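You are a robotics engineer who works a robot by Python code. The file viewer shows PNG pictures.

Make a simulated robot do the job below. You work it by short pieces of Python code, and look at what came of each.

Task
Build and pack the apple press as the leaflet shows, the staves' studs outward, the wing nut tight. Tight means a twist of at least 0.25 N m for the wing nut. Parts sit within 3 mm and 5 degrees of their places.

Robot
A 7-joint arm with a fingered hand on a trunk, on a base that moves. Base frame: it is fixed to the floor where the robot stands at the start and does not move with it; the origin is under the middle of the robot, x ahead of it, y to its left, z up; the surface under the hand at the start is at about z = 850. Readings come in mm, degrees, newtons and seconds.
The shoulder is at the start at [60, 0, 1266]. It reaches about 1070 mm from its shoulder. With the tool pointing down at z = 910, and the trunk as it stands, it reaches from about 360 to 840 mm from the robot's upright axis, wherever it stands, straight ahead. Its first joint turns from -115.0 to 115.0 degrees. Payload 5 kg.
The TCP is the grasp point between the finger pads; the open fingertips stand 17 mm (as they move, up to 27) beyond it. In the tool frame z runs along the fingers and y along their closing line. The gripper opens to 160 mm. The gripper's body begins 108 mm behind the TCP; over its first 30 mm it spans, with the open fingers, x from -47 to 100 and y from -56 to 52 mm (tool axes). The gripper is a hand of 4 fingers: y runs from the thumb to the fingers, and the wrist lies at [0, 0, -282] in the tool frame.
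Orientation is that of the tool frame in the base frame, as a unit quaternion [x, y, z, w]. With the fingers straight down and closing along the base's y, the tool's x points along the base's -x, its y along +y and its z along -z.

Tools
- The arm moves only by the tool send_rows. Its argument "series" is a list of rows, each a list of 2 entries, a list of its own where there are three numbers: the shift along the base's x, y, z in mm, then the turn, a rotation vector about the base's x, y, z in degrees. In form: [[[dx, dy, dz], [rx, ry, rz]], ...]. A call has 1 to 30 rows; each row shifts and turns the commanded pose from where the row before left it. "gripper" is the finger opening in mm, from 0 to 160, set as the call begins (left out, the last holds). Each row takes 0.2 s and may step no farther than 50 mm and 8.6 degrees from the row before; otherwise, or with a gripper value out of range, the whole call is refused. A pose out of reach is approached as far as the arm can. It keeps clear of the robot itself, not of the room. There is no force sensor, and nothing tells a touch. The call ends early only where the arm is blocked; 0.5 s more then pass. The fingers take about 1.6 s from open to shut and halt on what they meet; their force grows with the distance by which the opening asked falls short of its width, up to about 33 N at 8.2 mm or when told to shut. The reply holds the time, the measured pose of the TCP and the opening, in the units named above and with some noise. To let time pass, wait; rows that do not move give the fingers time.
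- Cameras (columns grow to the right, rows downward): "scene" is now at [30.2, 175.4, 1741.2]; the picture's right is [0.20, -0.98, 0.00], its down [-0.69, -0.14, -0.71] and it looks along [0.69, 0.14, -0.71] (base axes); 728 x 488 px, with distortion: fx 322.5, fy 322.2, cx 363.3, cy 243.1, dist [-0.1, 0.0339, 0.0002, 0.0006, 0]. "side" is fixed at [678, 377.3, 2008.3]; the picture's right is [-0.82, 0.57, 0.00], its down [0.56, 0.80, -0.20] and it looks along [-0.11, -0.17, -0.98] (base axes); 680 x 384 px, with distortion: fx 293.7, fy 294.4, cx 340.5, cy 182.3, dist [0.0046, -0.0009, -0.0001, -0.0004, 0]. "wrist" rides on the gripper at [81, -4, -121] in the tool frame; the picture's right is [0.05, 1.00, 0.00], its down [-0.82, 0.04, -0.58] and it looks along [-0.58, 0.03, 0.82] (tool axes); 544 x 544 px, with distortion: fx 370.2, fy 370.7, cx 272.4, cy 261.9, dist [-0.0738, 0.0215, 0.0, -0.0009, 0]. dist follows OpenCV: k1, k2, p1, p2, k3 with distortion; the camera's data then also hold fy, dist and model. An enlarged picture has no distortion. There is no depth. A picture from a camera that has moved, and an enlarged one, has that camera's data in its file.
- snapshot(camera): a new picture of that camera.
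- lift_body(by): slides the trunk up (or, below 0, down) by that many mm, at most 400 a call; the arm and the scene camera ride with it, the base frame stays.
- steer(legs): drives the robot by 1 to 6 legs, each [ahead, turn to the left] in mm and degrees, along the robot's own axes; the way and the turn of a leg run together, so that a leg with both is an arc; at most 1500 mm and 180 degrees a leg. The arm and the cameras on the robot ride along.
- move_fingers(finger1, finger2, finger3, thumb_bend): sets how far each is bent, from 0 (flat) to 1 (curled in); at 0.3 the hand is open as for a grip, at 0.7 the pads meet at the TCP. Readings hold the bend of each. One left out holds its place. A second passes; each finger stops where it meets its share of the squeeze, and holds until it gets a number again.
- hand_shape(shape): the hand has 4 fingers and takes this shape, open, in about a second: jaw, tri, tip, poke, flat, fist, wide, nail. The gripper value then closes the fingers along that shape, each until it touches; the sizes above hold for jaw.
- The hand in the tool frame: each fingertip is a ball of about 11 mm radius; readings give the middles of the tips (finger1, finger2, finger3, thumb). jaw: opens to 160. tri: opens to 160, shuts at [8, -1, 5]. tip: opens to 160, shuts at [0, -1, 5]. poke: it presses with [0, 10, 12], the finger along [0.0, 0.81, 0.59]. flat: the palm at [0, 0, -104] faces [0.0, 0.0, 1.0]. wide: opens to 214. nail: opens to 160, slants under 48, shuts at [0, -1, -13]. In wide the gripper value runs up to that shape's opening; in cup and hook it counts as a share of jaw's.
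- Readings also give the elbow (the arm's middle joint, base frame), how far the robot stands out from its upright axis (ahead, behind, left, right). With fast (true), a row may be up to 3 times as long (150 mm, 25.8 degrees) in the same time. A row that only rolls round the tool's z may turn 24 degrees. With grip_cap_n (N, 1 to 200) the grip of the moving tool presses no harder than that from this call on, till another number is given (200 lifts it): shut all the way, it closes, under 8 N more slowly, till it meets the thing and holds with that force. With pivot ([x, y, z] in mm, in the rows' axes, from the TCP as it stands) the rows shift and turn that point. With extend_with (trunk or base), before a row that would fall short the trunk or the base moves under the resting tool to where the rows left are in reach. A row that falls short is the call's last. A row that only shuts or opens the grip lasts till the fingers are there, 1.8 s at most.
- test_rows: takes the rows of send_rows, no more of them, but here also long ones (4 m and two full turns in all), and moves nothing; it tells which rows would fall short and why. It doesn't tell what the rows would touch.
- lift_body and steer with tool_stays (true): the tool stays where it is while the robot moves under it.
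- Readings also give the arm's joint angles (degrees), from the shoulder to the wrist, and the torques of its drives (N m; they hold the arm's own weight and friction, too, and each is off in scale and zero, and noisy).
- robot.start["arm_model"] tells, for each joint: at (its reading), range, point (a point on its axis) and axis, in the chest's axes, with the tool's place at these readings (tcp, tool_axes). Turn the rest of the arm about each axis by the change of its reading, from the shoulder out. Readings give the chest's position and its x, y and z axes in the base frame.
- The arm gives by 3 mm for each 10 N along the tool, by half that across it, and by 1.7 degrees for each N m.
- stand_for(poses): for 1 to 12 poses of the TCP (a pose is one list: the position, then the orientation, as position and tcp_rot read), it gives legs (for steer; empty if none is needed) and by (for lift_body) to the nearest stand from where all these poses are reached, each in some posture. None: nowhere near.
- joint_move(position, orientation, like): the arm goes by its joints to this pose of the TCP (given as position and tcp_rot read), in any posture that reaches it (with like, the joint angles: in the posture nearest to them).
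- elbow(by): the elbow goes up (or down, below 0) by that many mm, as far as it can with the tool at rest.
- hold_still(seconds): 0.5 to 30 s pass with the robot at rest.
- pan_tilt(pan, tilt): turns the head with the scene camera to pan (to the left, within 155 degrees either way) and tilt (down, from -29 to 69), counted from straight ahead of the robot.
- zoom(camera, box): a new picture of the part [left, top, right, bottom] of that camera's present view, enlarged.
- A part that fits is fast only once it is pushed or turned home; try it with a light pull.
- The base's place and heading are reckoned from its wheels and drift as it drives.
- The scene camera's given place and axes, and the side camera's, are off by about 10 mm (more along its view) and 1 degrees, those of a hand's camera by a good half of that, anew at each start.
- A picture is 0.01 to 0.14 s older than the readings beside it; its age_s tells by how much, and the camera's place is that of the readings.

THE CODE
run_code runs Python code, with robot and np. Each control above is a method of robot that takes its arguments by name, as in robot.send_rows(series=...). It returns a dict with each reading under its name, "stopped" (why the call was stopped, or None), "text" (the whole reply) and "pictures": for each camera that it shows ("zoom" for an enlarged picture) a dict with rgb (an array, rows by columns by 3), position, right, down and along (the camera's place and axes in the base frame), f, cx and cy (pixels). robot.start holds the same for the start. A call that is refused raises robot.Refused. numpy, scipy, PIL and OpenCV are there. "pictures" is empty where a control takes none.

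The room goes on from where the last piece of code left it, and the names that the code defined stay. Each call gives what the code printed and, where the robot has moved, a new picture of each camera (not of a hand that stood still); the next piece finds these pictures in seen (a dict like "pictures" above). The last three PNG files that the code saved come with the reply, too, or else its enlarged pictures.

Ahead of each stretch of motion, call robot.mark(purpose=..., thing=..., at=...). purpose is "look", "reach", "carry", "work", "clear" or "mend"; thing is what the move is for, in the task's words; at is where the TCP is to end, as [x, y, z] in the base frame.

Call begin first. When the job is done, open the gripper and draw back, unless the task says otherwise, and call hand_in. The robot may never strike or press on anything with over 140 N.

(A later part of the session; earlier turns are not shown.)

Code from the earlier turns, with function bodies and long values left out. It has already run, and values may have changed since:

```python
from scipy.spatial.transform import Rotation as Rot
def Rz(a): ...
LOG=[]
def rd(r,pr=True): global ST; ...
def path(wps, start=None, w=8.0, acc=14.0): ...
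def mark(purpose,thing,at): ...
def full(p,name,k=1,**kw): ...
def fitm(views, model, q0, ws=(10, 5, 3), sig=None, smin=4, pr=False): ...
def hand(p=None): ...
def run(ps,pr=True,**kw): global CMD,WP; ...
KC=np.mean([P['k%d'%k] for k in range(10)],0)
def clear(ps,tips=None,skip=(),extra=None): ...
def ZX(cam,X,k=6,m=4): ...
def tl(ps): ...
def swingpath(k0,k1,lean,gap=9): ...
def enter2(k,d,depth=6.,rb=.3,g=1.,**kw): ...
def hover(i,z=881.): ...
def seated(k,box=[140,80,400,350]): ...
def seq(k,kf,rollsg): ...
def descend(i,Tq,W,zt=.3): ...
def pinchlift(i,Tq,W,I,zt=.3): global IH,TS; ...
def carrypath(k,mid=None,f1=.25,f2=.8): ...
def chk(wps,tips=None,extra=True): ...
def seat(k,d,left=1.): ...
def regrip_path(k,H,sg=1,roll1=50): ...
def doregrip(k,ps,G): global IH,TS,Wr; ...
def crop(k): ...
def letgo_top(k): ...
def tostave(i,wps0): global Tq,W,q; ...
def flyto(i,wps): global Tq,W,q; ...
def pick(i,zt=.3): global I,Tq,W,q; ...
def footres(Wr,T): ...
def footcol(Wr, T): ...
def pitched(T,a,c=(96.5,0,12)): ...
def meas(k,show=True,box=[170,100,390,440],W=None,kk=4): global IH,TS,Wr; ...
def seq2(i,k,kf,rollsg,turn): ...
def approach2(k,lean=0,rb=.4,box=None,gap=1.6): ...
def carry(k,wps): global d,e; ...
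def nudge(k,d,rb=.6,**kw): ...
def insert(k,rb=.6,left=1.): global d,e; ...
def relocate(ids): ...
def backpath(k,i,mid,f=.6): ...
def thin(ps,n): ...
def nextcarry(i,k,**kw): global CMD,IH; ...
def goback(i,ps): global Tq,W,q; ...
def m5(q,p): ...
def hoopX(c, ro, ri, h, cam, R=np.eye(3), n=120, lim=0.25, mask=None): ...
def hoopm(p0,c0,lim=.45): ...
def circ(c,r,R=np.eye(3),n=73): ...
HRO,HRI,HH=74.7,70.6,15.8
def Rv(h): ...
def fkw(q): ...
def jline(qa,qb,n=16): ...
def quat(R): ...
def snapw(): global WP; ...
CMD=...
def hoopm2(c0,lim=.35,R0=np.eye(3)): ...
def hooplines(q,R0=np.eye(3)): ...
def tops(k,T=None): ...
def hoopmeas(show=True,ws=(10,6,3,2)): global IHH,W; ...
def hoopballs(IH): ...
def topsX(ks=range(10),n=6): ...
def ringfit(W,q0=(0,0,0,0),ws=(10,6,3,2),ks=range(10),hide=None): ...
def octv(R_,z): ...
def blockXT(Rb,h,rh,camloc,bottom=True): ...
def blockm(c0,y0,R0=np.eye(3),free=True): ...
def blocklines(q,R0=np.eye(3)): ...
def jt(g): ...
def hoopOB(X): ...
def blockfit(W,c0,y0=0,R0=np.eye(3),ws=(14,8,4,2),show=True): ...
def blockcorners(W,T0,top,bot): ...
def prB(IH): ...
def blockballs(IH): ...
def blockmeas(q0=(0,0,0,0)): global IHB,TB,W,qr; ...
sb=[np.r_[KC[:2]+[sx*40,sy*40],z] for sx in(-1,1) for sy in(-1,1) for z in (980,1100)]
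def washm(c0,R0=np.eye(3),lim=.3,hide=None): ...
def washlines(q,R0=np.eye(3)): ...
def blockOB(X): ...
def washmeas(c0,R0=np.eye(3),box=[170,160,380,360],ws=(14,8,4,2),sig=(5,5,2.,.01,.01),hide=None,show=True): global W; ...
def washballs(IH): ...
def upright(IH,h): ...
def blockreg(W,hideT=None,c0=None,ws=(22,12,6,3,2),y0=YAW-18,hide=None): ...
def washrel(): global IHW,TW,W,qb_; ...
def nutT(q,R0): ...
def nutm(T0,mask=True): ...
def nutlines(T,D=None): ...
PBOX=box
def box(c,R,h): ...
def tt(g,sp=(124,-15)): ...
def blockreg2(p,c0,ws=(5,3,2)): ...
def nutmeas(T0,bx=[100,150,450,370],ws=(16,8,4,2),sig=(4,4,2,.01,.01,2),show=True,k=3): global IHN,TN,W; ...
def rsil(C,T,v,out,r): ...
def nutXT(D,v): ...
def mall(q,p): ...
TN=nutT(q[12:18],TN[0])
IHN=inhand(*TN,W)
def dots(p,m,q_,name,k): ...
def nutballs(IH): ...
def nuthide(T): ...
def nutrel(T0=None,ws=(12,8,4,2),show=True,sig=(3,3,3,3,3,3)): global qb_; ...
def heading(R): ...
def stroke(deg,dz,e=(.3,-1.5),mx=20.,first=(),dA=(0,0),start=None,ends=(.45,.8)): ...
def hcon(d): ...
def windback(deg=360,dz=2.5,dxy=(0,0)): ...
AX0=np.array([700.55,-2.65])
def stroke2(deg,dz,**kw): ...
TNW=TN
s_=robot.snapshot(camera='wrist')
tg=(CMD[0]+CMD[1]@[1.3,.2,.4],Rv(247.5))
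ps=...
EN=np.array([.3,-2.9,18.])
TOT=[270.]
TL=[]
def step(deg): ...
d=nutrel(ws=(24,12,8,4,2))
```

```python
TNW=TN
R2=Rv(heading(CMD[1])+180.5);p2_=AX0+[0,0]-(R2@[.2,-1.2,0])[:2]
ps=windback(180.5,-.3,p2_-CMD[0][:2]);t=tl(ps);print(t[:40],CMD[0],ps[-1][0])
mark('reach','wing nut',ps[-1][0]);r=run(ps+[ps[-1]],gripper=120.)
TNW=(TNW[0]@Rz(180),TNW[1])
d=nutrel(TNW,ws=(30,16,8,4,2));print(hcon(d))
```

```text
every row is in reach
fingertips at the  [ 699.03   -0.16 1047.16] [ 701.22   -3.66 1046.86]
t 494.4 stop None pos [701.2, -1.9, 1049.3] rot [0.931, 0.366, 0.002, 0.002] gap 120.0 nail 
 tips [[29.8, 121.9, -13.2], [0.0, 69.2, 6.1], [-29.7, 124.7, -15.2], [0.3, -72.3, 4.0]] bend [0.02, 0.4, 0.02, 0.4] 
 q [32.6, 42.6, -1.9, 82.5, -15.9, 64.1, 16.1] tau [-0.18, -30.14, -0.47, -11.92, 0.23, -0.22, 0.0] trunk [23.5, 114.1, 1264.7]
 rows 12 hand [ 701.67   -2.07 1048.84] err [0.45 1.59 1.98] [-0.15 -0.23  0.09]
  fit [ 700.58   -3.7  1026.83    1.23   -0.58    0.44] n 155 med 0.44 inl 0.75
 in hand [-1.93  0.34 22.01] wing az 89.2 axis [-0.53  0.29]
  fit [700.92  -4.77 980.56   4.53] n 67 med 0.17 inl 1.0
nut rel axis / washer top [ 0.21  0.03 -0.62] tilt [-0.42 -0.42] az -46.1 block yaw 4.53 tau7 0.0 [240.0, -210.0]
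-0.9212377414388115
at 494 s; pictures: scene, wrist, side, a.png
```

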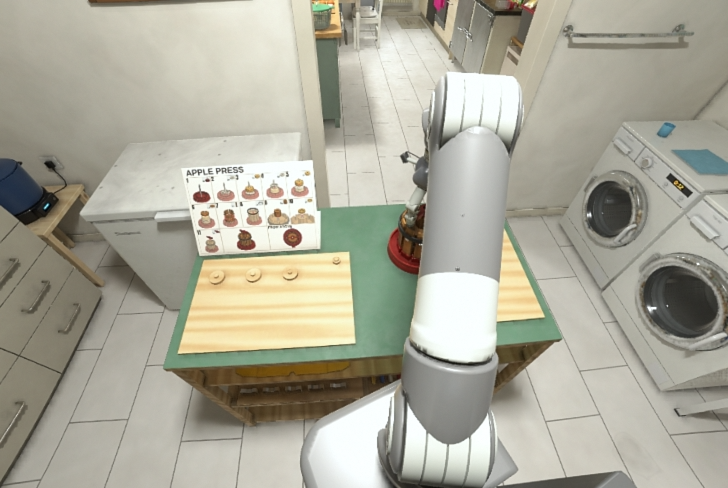

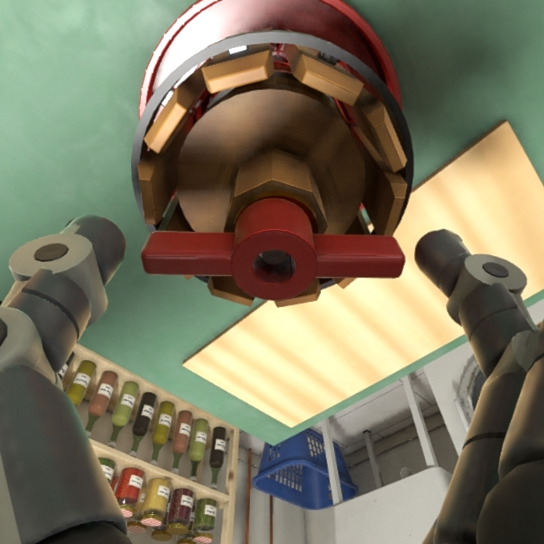

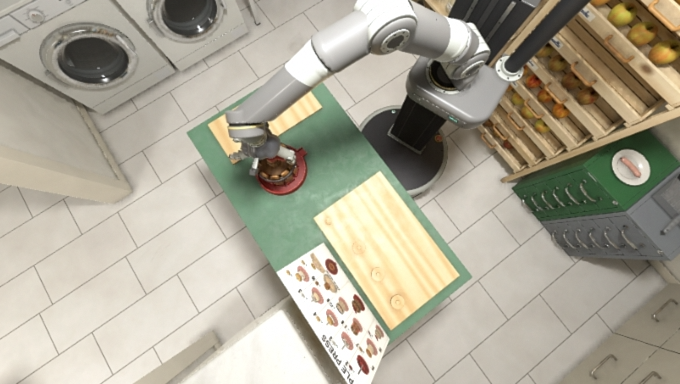

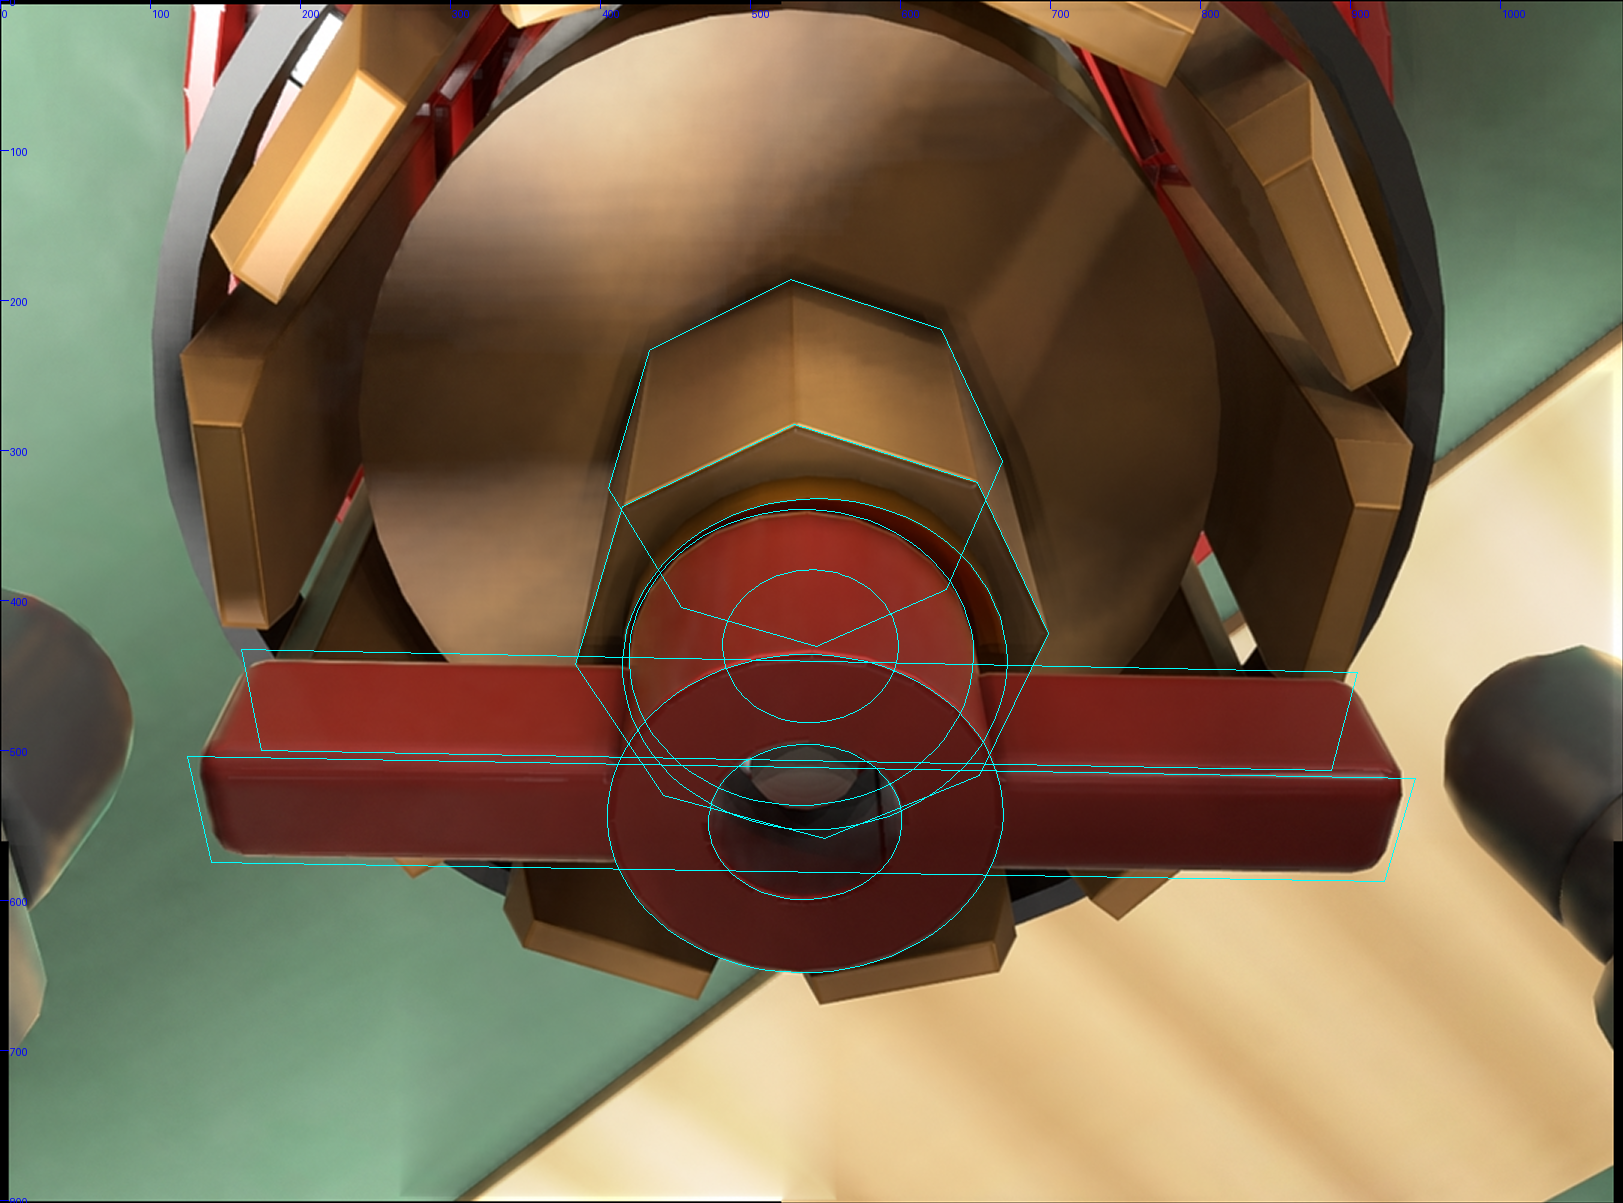

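```python
tg=(CMD[0]+CMD[1]@[-1.9,1.0,.2],Rv(heading(CMD[1])+.7))
mark('reach','wing nut',tg[0]);run([tg,tg,tg],gripper=88.,grip_cap_n=18)
d=nutrel(TN,ws=(14,8,4,2),show=False)
if abs(IHN[1][0]-.3)<1.4:
    EN=np.r_[IHN[1][:2]-[.1,-.47],18.];mark('work','wing nut',CMD[0]-[0,0,.3]);t0=TOT[0]
    while TOT[0]<t0+50:
        t7,stp=step(5)
        if stp or abs(t7-.05)>.42: break
    d=nutrel(ws=(24,12,8,4,2));print(hcon(d))
```

```text
t 495.5 stop None pos [703.8, -5.7, 1046.9] rot [0.928, 0.374, 0.002, 0.002] gap 97.9 nail 
 tips [[29.9, 115.1, -7.9], [-1.1, 56.4, 6.3], [-29.7, 118.8, -9.8], [0.3, -65.2, 5.6]] bend [0.09, 0.47, 0.07, 0.45] 
 q [32.9, 42.7, -1.8, 82.2, -16.1, 64.2, 14.9] tau [-1.81, -29.45, 0.44, -10.92, 0.56, 0.4, 0.05] trunk [23.9, 113.9, 1264.7]
 rows 3 hand [ 702.34   -4.93 1047.86] err [1.82 0.77 1.2 ] [-0.16 -0.22  0.34]
  fit [ 700.77   -2.1  1027.03   -0.23    0.37   -0.03] n 138 med 0.41 inl 0.84
 in hand [ 0.82 -3.22 20.82] wing az 90.18 axis [-0.12  0.38]
  fit [700.85  -3.52 979.96   4.3 ] n 68 med 0.12 inl 0.99
nut rel axis / washer top [0.46 0.38 0.17] tilt [-0.05 -0.19] az -46.1 block yaw 4.30 tau7 0.05 [240.0, -210.0]
390.0 t 496.3 tau7 0.20 lag 0.61 q7 19.3 gap 94.6 [-1.1, 56.4, 6.3] [-0.1, -63.9, 4.0] None
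395.0 t 497.0 tau7 0.20 lag 0.31 q7 23.9 gap 106.1 [-1.1, 56.4, 6.3] [-0.1, -63.9, 4.0] None
400.0 t 497.6 tau7 0.29 lag 0.87 q7 28.2 gap 107.2 [-1.1, 56.4, 6.3] [-0.1, -63.9, 4.0] None
405.0 t 498.2 tau7 0.38 lag 1.08 q7 32.0 gap 107.1 [-1.1, 56.4, 6.3] [-0.1, -63.9, 4.0] None
410.0 t 498.8 tau7 0.60 lag 1.05 q7 36.4 gap 107.2 [-1.1, 56.4, 6.3] [-0.1, -63.9, 4.0] None
  fit [ 700.14   -3.11 1027.75    0.54    0.05    0.79] n 138 med 0.3 inl 0.91
 in hand [ 1.08 -3.12 19.83] wing az 89.39 axis [-0.26  0.9 ]
  fit [699.95  -4.52 980.45   2.72] n 71 med 0.21 inl 0.94
nut rel axis / washer top [0.74 0.36 0.4 ] tilt [-0.15 -0.2 ] az -69.6 block yaw 2.72 tau7 0.6 [220.0, -230.0]
-1.0218476598059791
at 499 s; pictures: scene, wrist, side, a.png
```

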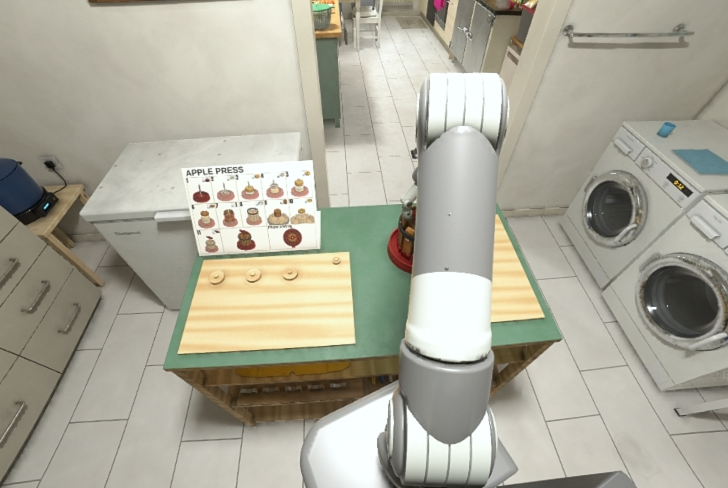

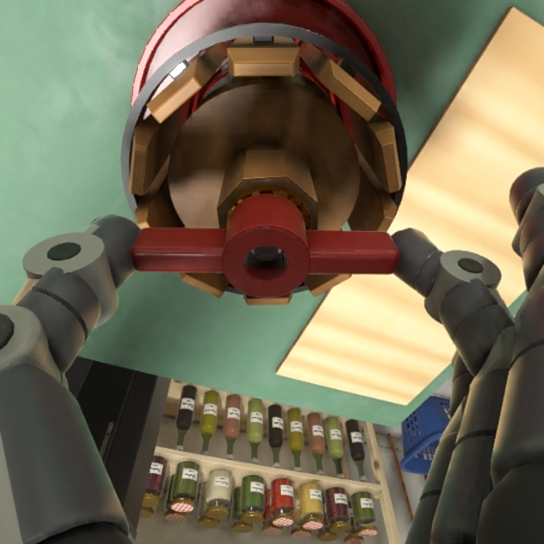

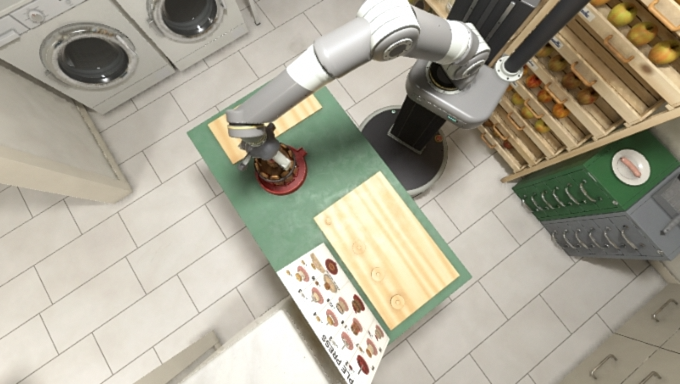

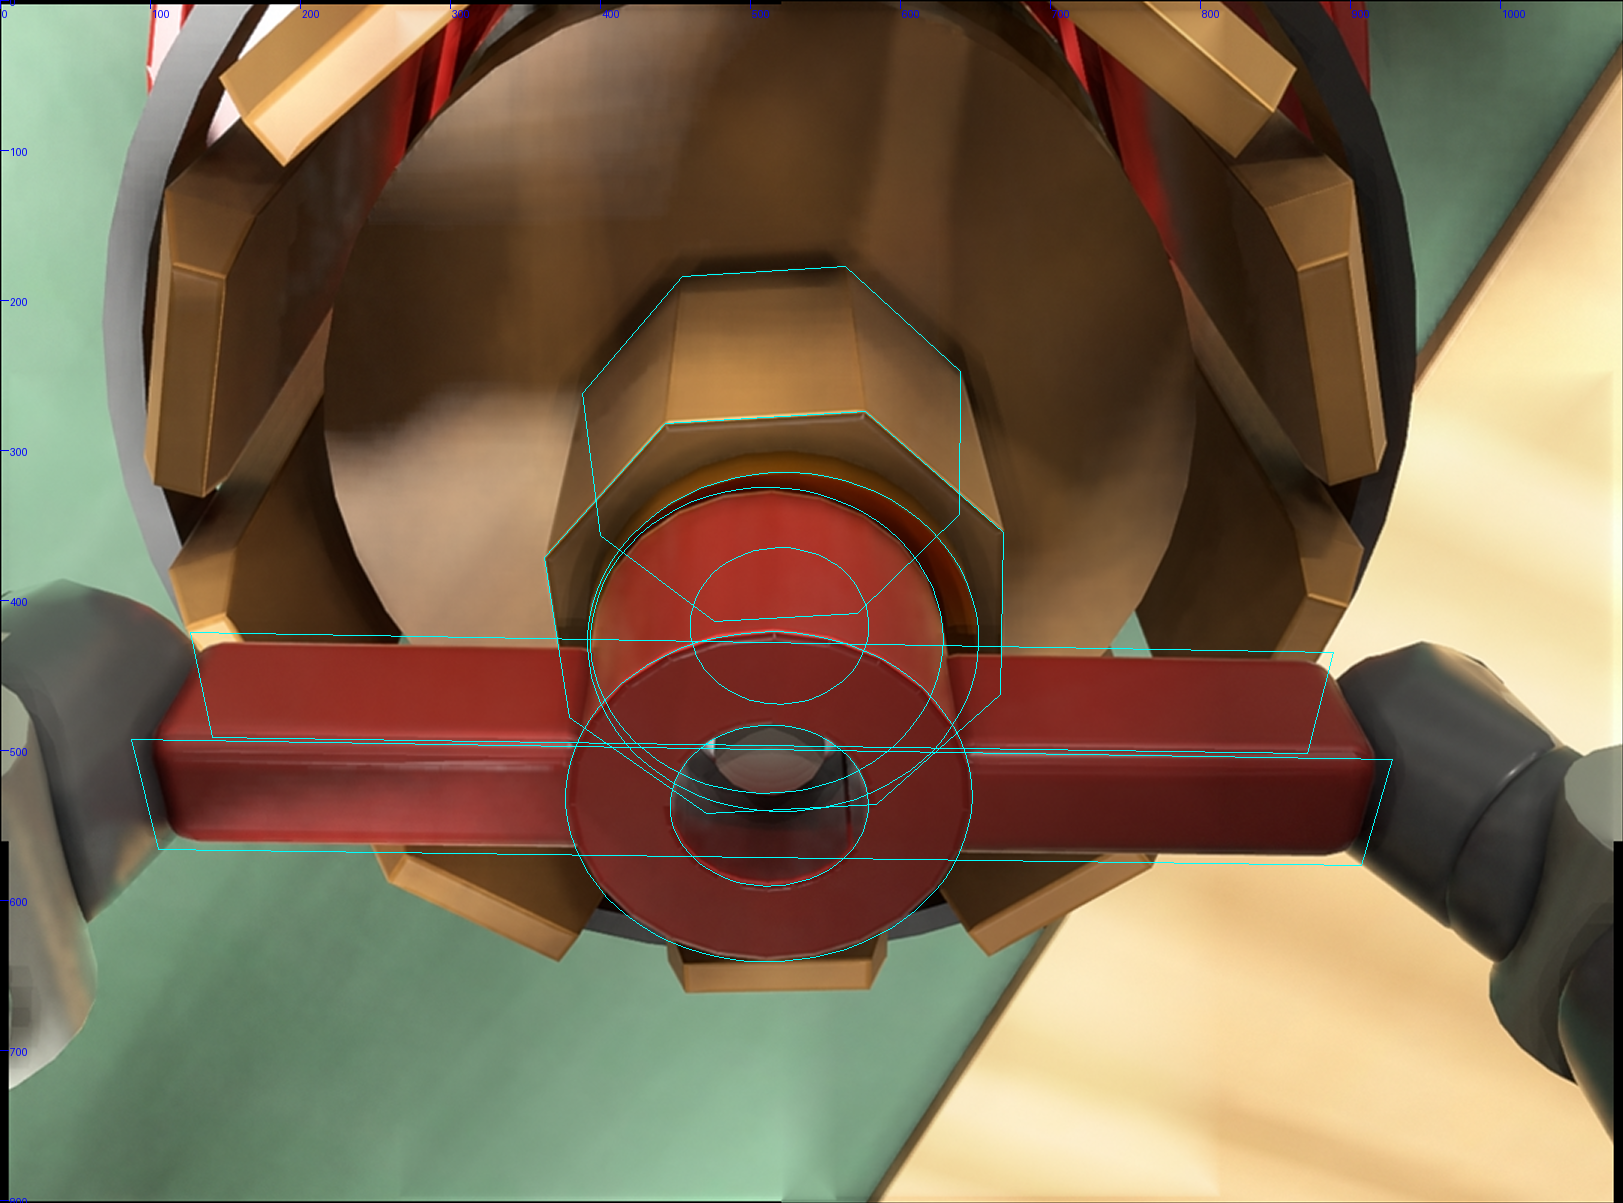

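```python
AZT=np.degrees(np.arctan2(TN[0][1,0],TN[0][0,0]))
Rr=Rv(heading(CMD[1])+1)
end=np.array([600,-170,1135.])
ps=[CMD,CMD]+path([(CMD[0]+[0,0,75],Rr,22,35),(end,Rv(30),38)])
clear(ps[3:],tt(125));t=tl(ps);print(t[:40],len(ps))
if t.startswith('every'):
    mark('clear','wing nut',end);run(ps+[ps[-1]],gripper=135.)
    S=ZX('scene',PBOX+[np.r_[KC[:2]+[-125,0],850],np.r_[KC[:2]+[0,110],850],np.r_[KC[:2],1070]]);D=ZX('side',PBOX)
    full(S,'a.png',2);full(D,'b.png',2.5)
```

```text
clear 9 {}
every row is in reach
fingertips at the  12
t 503.1 stop None pos [600.2, -169.9, 1139.8] rot [0.966, 0.259, 0.001, 0.002] gap 136.0 nail 
 tips [[30.9, 124.9, -14.3], [0.0, 78.1, 6.0], [-29.5, 125.3, -15.2], [-0.2, -80.3, 3.7]] bend [0.02, 0.36, 0.01, 0.36] 
 q [46.1, 32.1, -7.9, 86.4, -15.5, 72.5, 6.2] tau [-0.94, -26.38, -1.58, -12.76, 0.09, -0.16, 0.06] trunk [23.9, 114.0, 1265.2]
 rows 13 hand [ 601.79 -170.56 1140.65] err [ 1.79 -0.56  5.65] [-0.45 -0.08 -0.12]
at 503 s; pictures: scene, wrist, side, a.png, b.png
```

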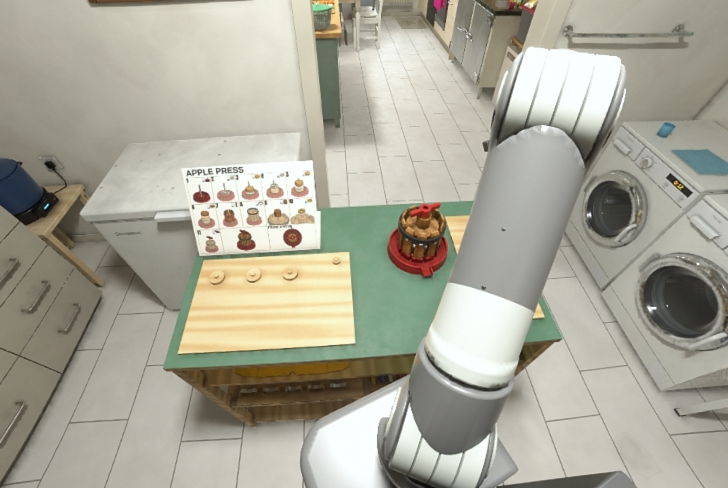

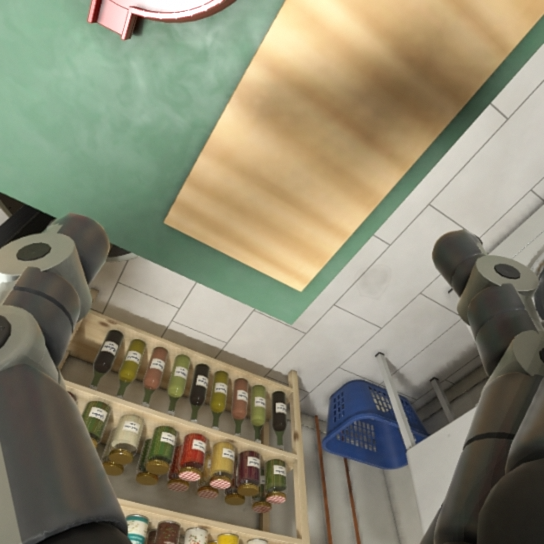

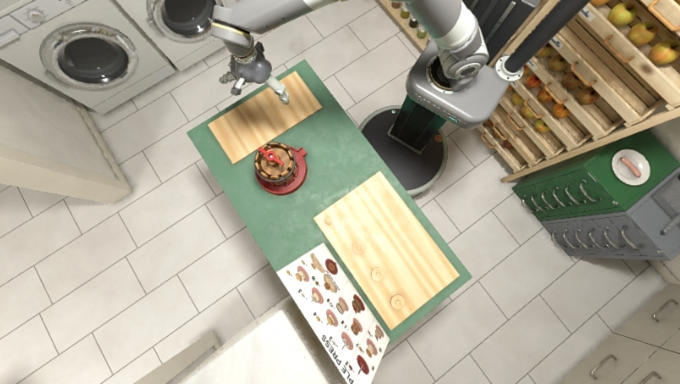

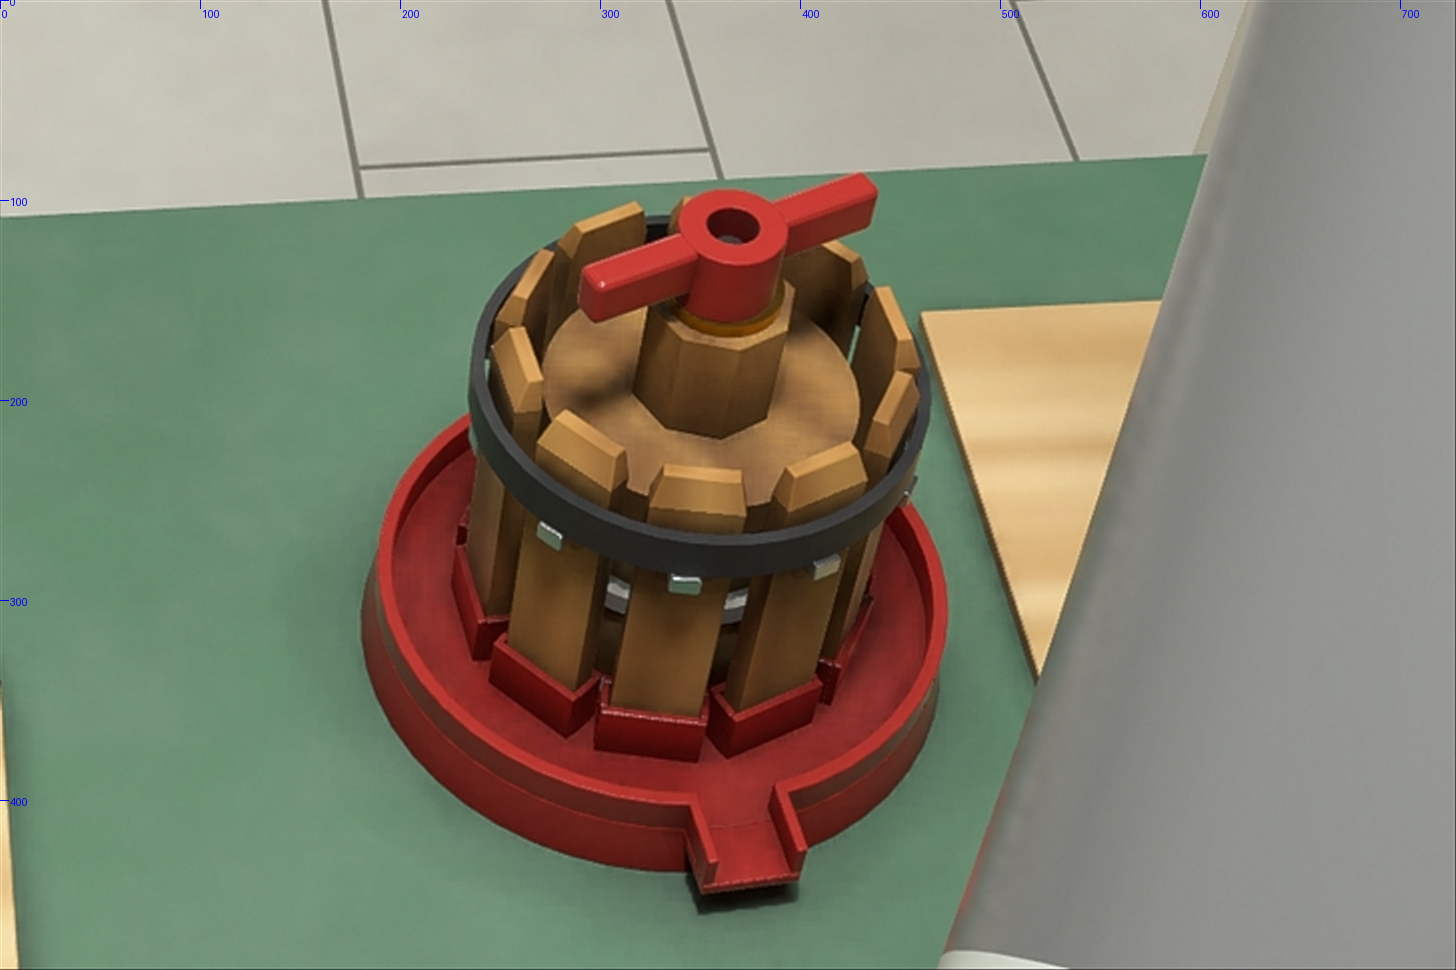

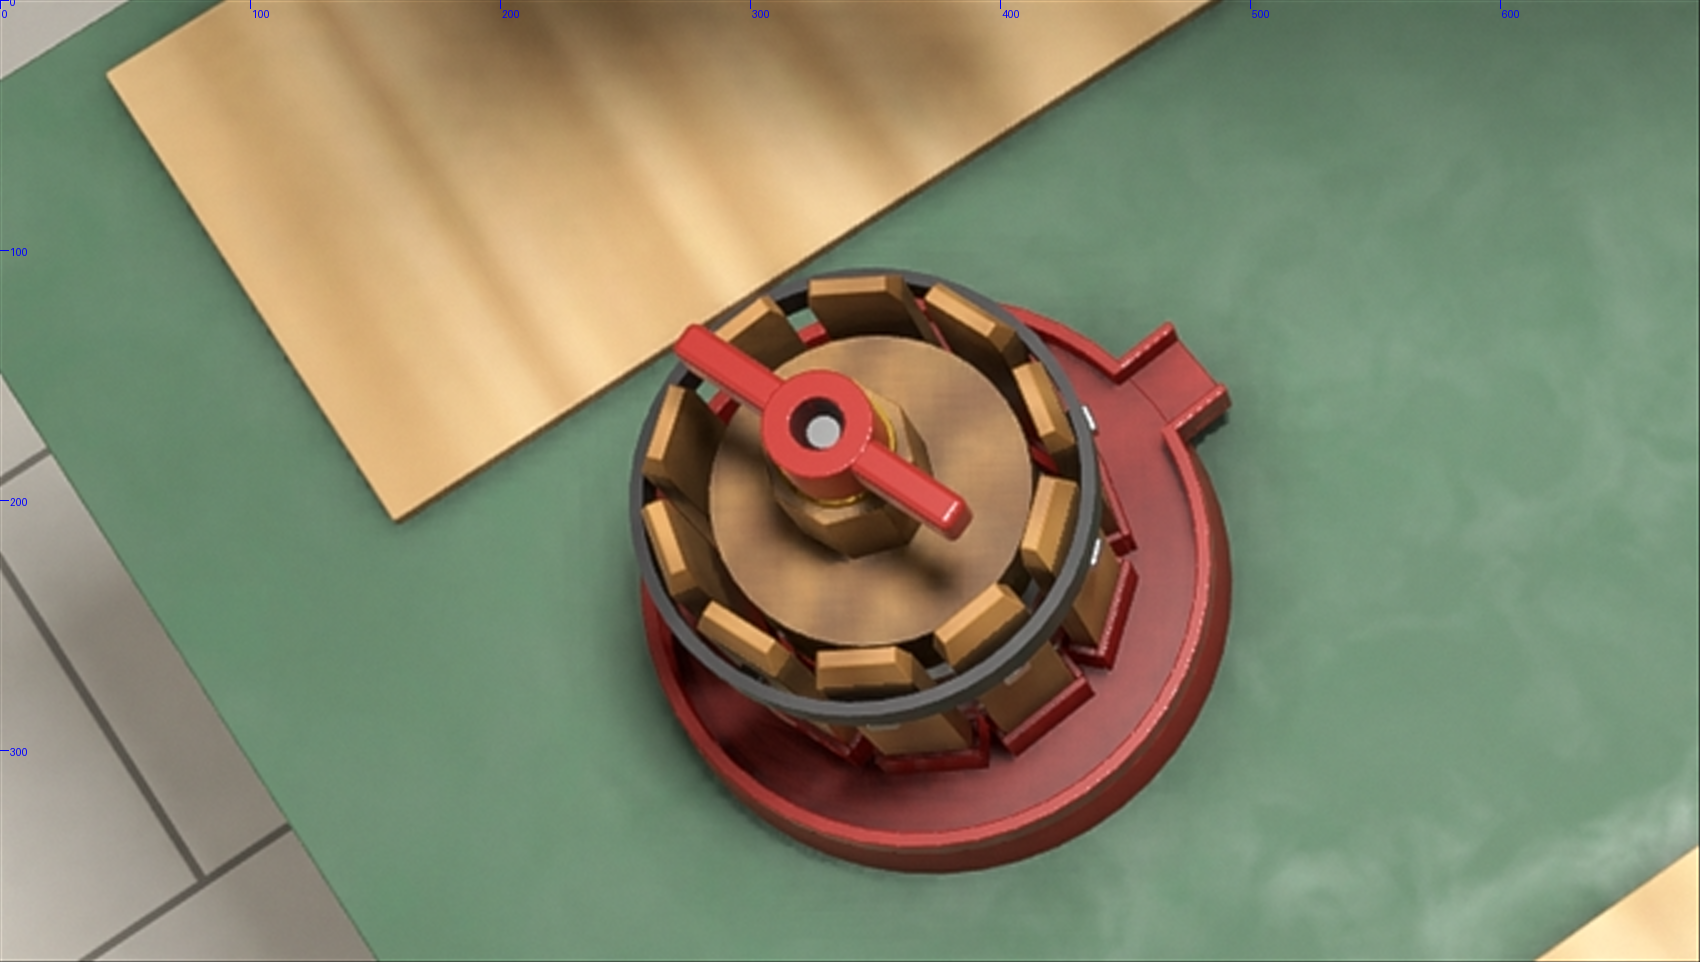

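```python
T0=(Rz(AZT),np.r_[KC[:2],1026.9])
q=fitm([D],nutm(T0,False),np.r_[T0[1],0,0,0],(5,3,2),sig=np.array([3,3,.01,.01,.01,5]),smin=1.5,pr=True);print('nut az after release',AZT+q[5],'under load',AZT)
LN=nutlines(nutT(q,T0[0]))
c0=np.r_[KC[:2],970]
def hm(q,p):
    u,t,f=hoopX(c0,HRO,HRI,HH,p['position']);h=np.array([0,0,HH]);N=f>.2;R=Rot.from_rotvec(np.radians([q[3],q[4],0])).as_matrix()
    X=np.r_[u[N]*HRO,u[N]*HRO+h,u[N]*HRI+h,u[np.abs(f)<.5]*HRO+h];return q[:3]+X@R.T,np.r_[t[N],t[N],t[N],t[np.abs(f)<.5]]@R.T
qh=fitm([S,D],hm,np.r_[c0,0,0],(3,2,1.5),smin=1.5,pr=True);print('hoop rel place',qh[:3]-c0,'tilt',qh[3:])
full(S,'a.png',2,lines=[tops(k) for k in range(10)]+hooplines(qh)[2:]);full(D,'b.png',2.5,lines=[tops(k) for k in range(10)]+LN[1:3]+LN[4:]+hooplines(qh)[2:])
```

```text
fit [ 701.7    -3.2  1026.9     0.     -0.      0.63] n 147 med 0.25 inl 0.96
nut az after release -69.01411780566131 under load -69.64659360773084
  fit [702.87  -2.72 970.7   -0.76   0.02] n 326 med 0.21 inl 0.99
hoop rel place [1.67 0.49 0.7 ] tilt [-0.76  0.02]
at 503 s; pictures: a.png, b.png
```

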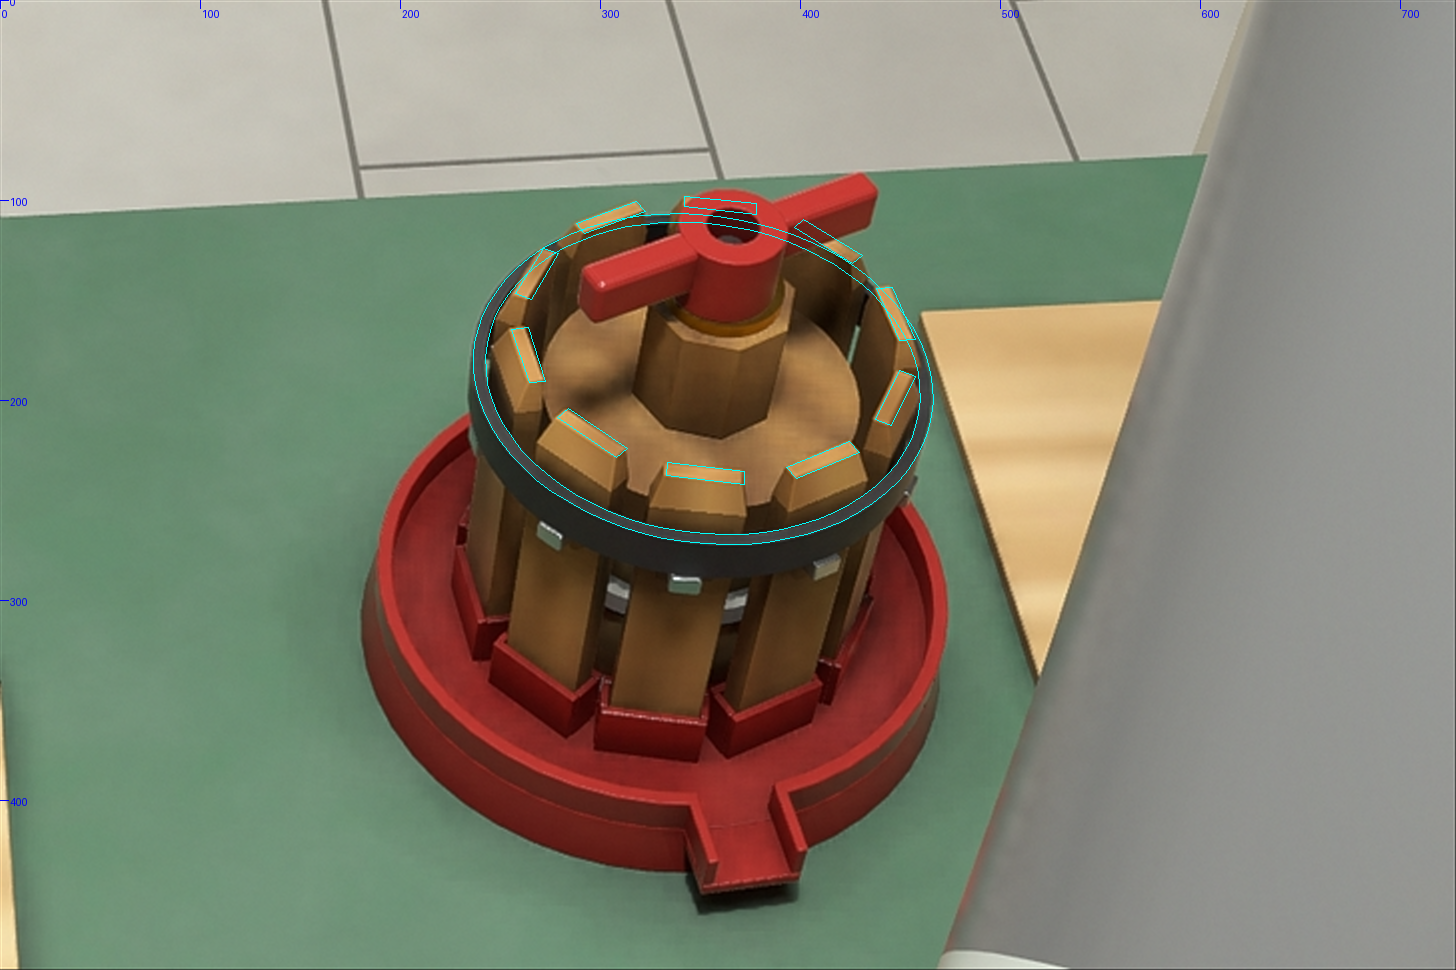

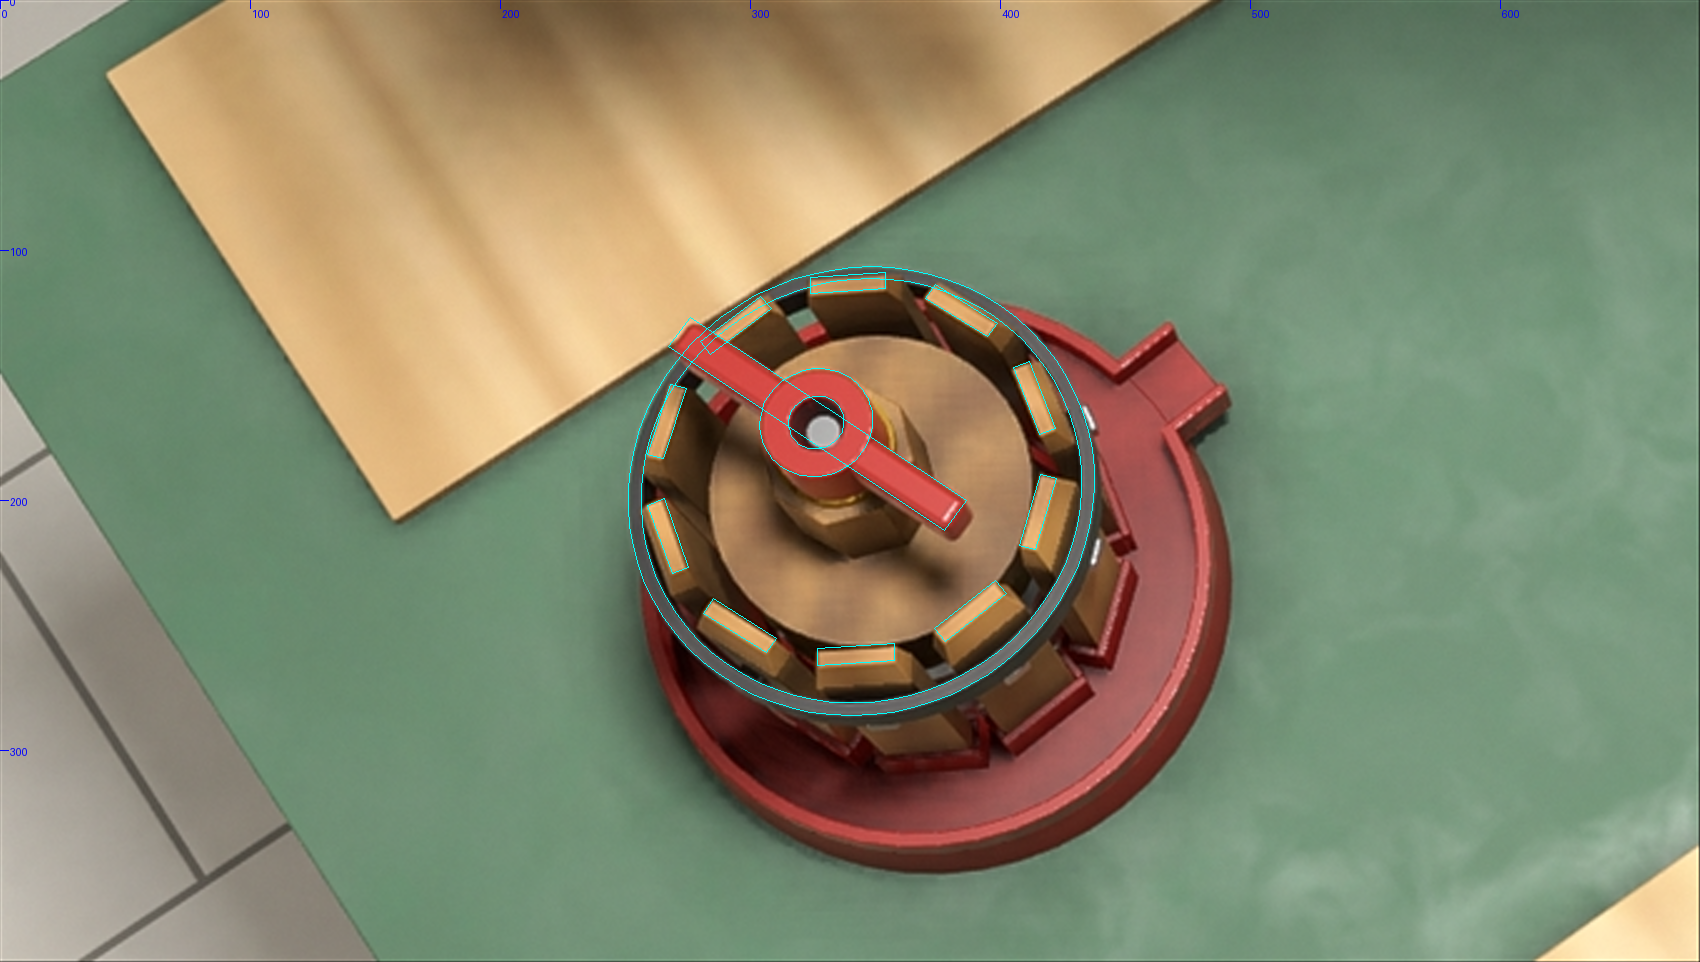

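Request:
hand_in()

```text
Handed in.
```

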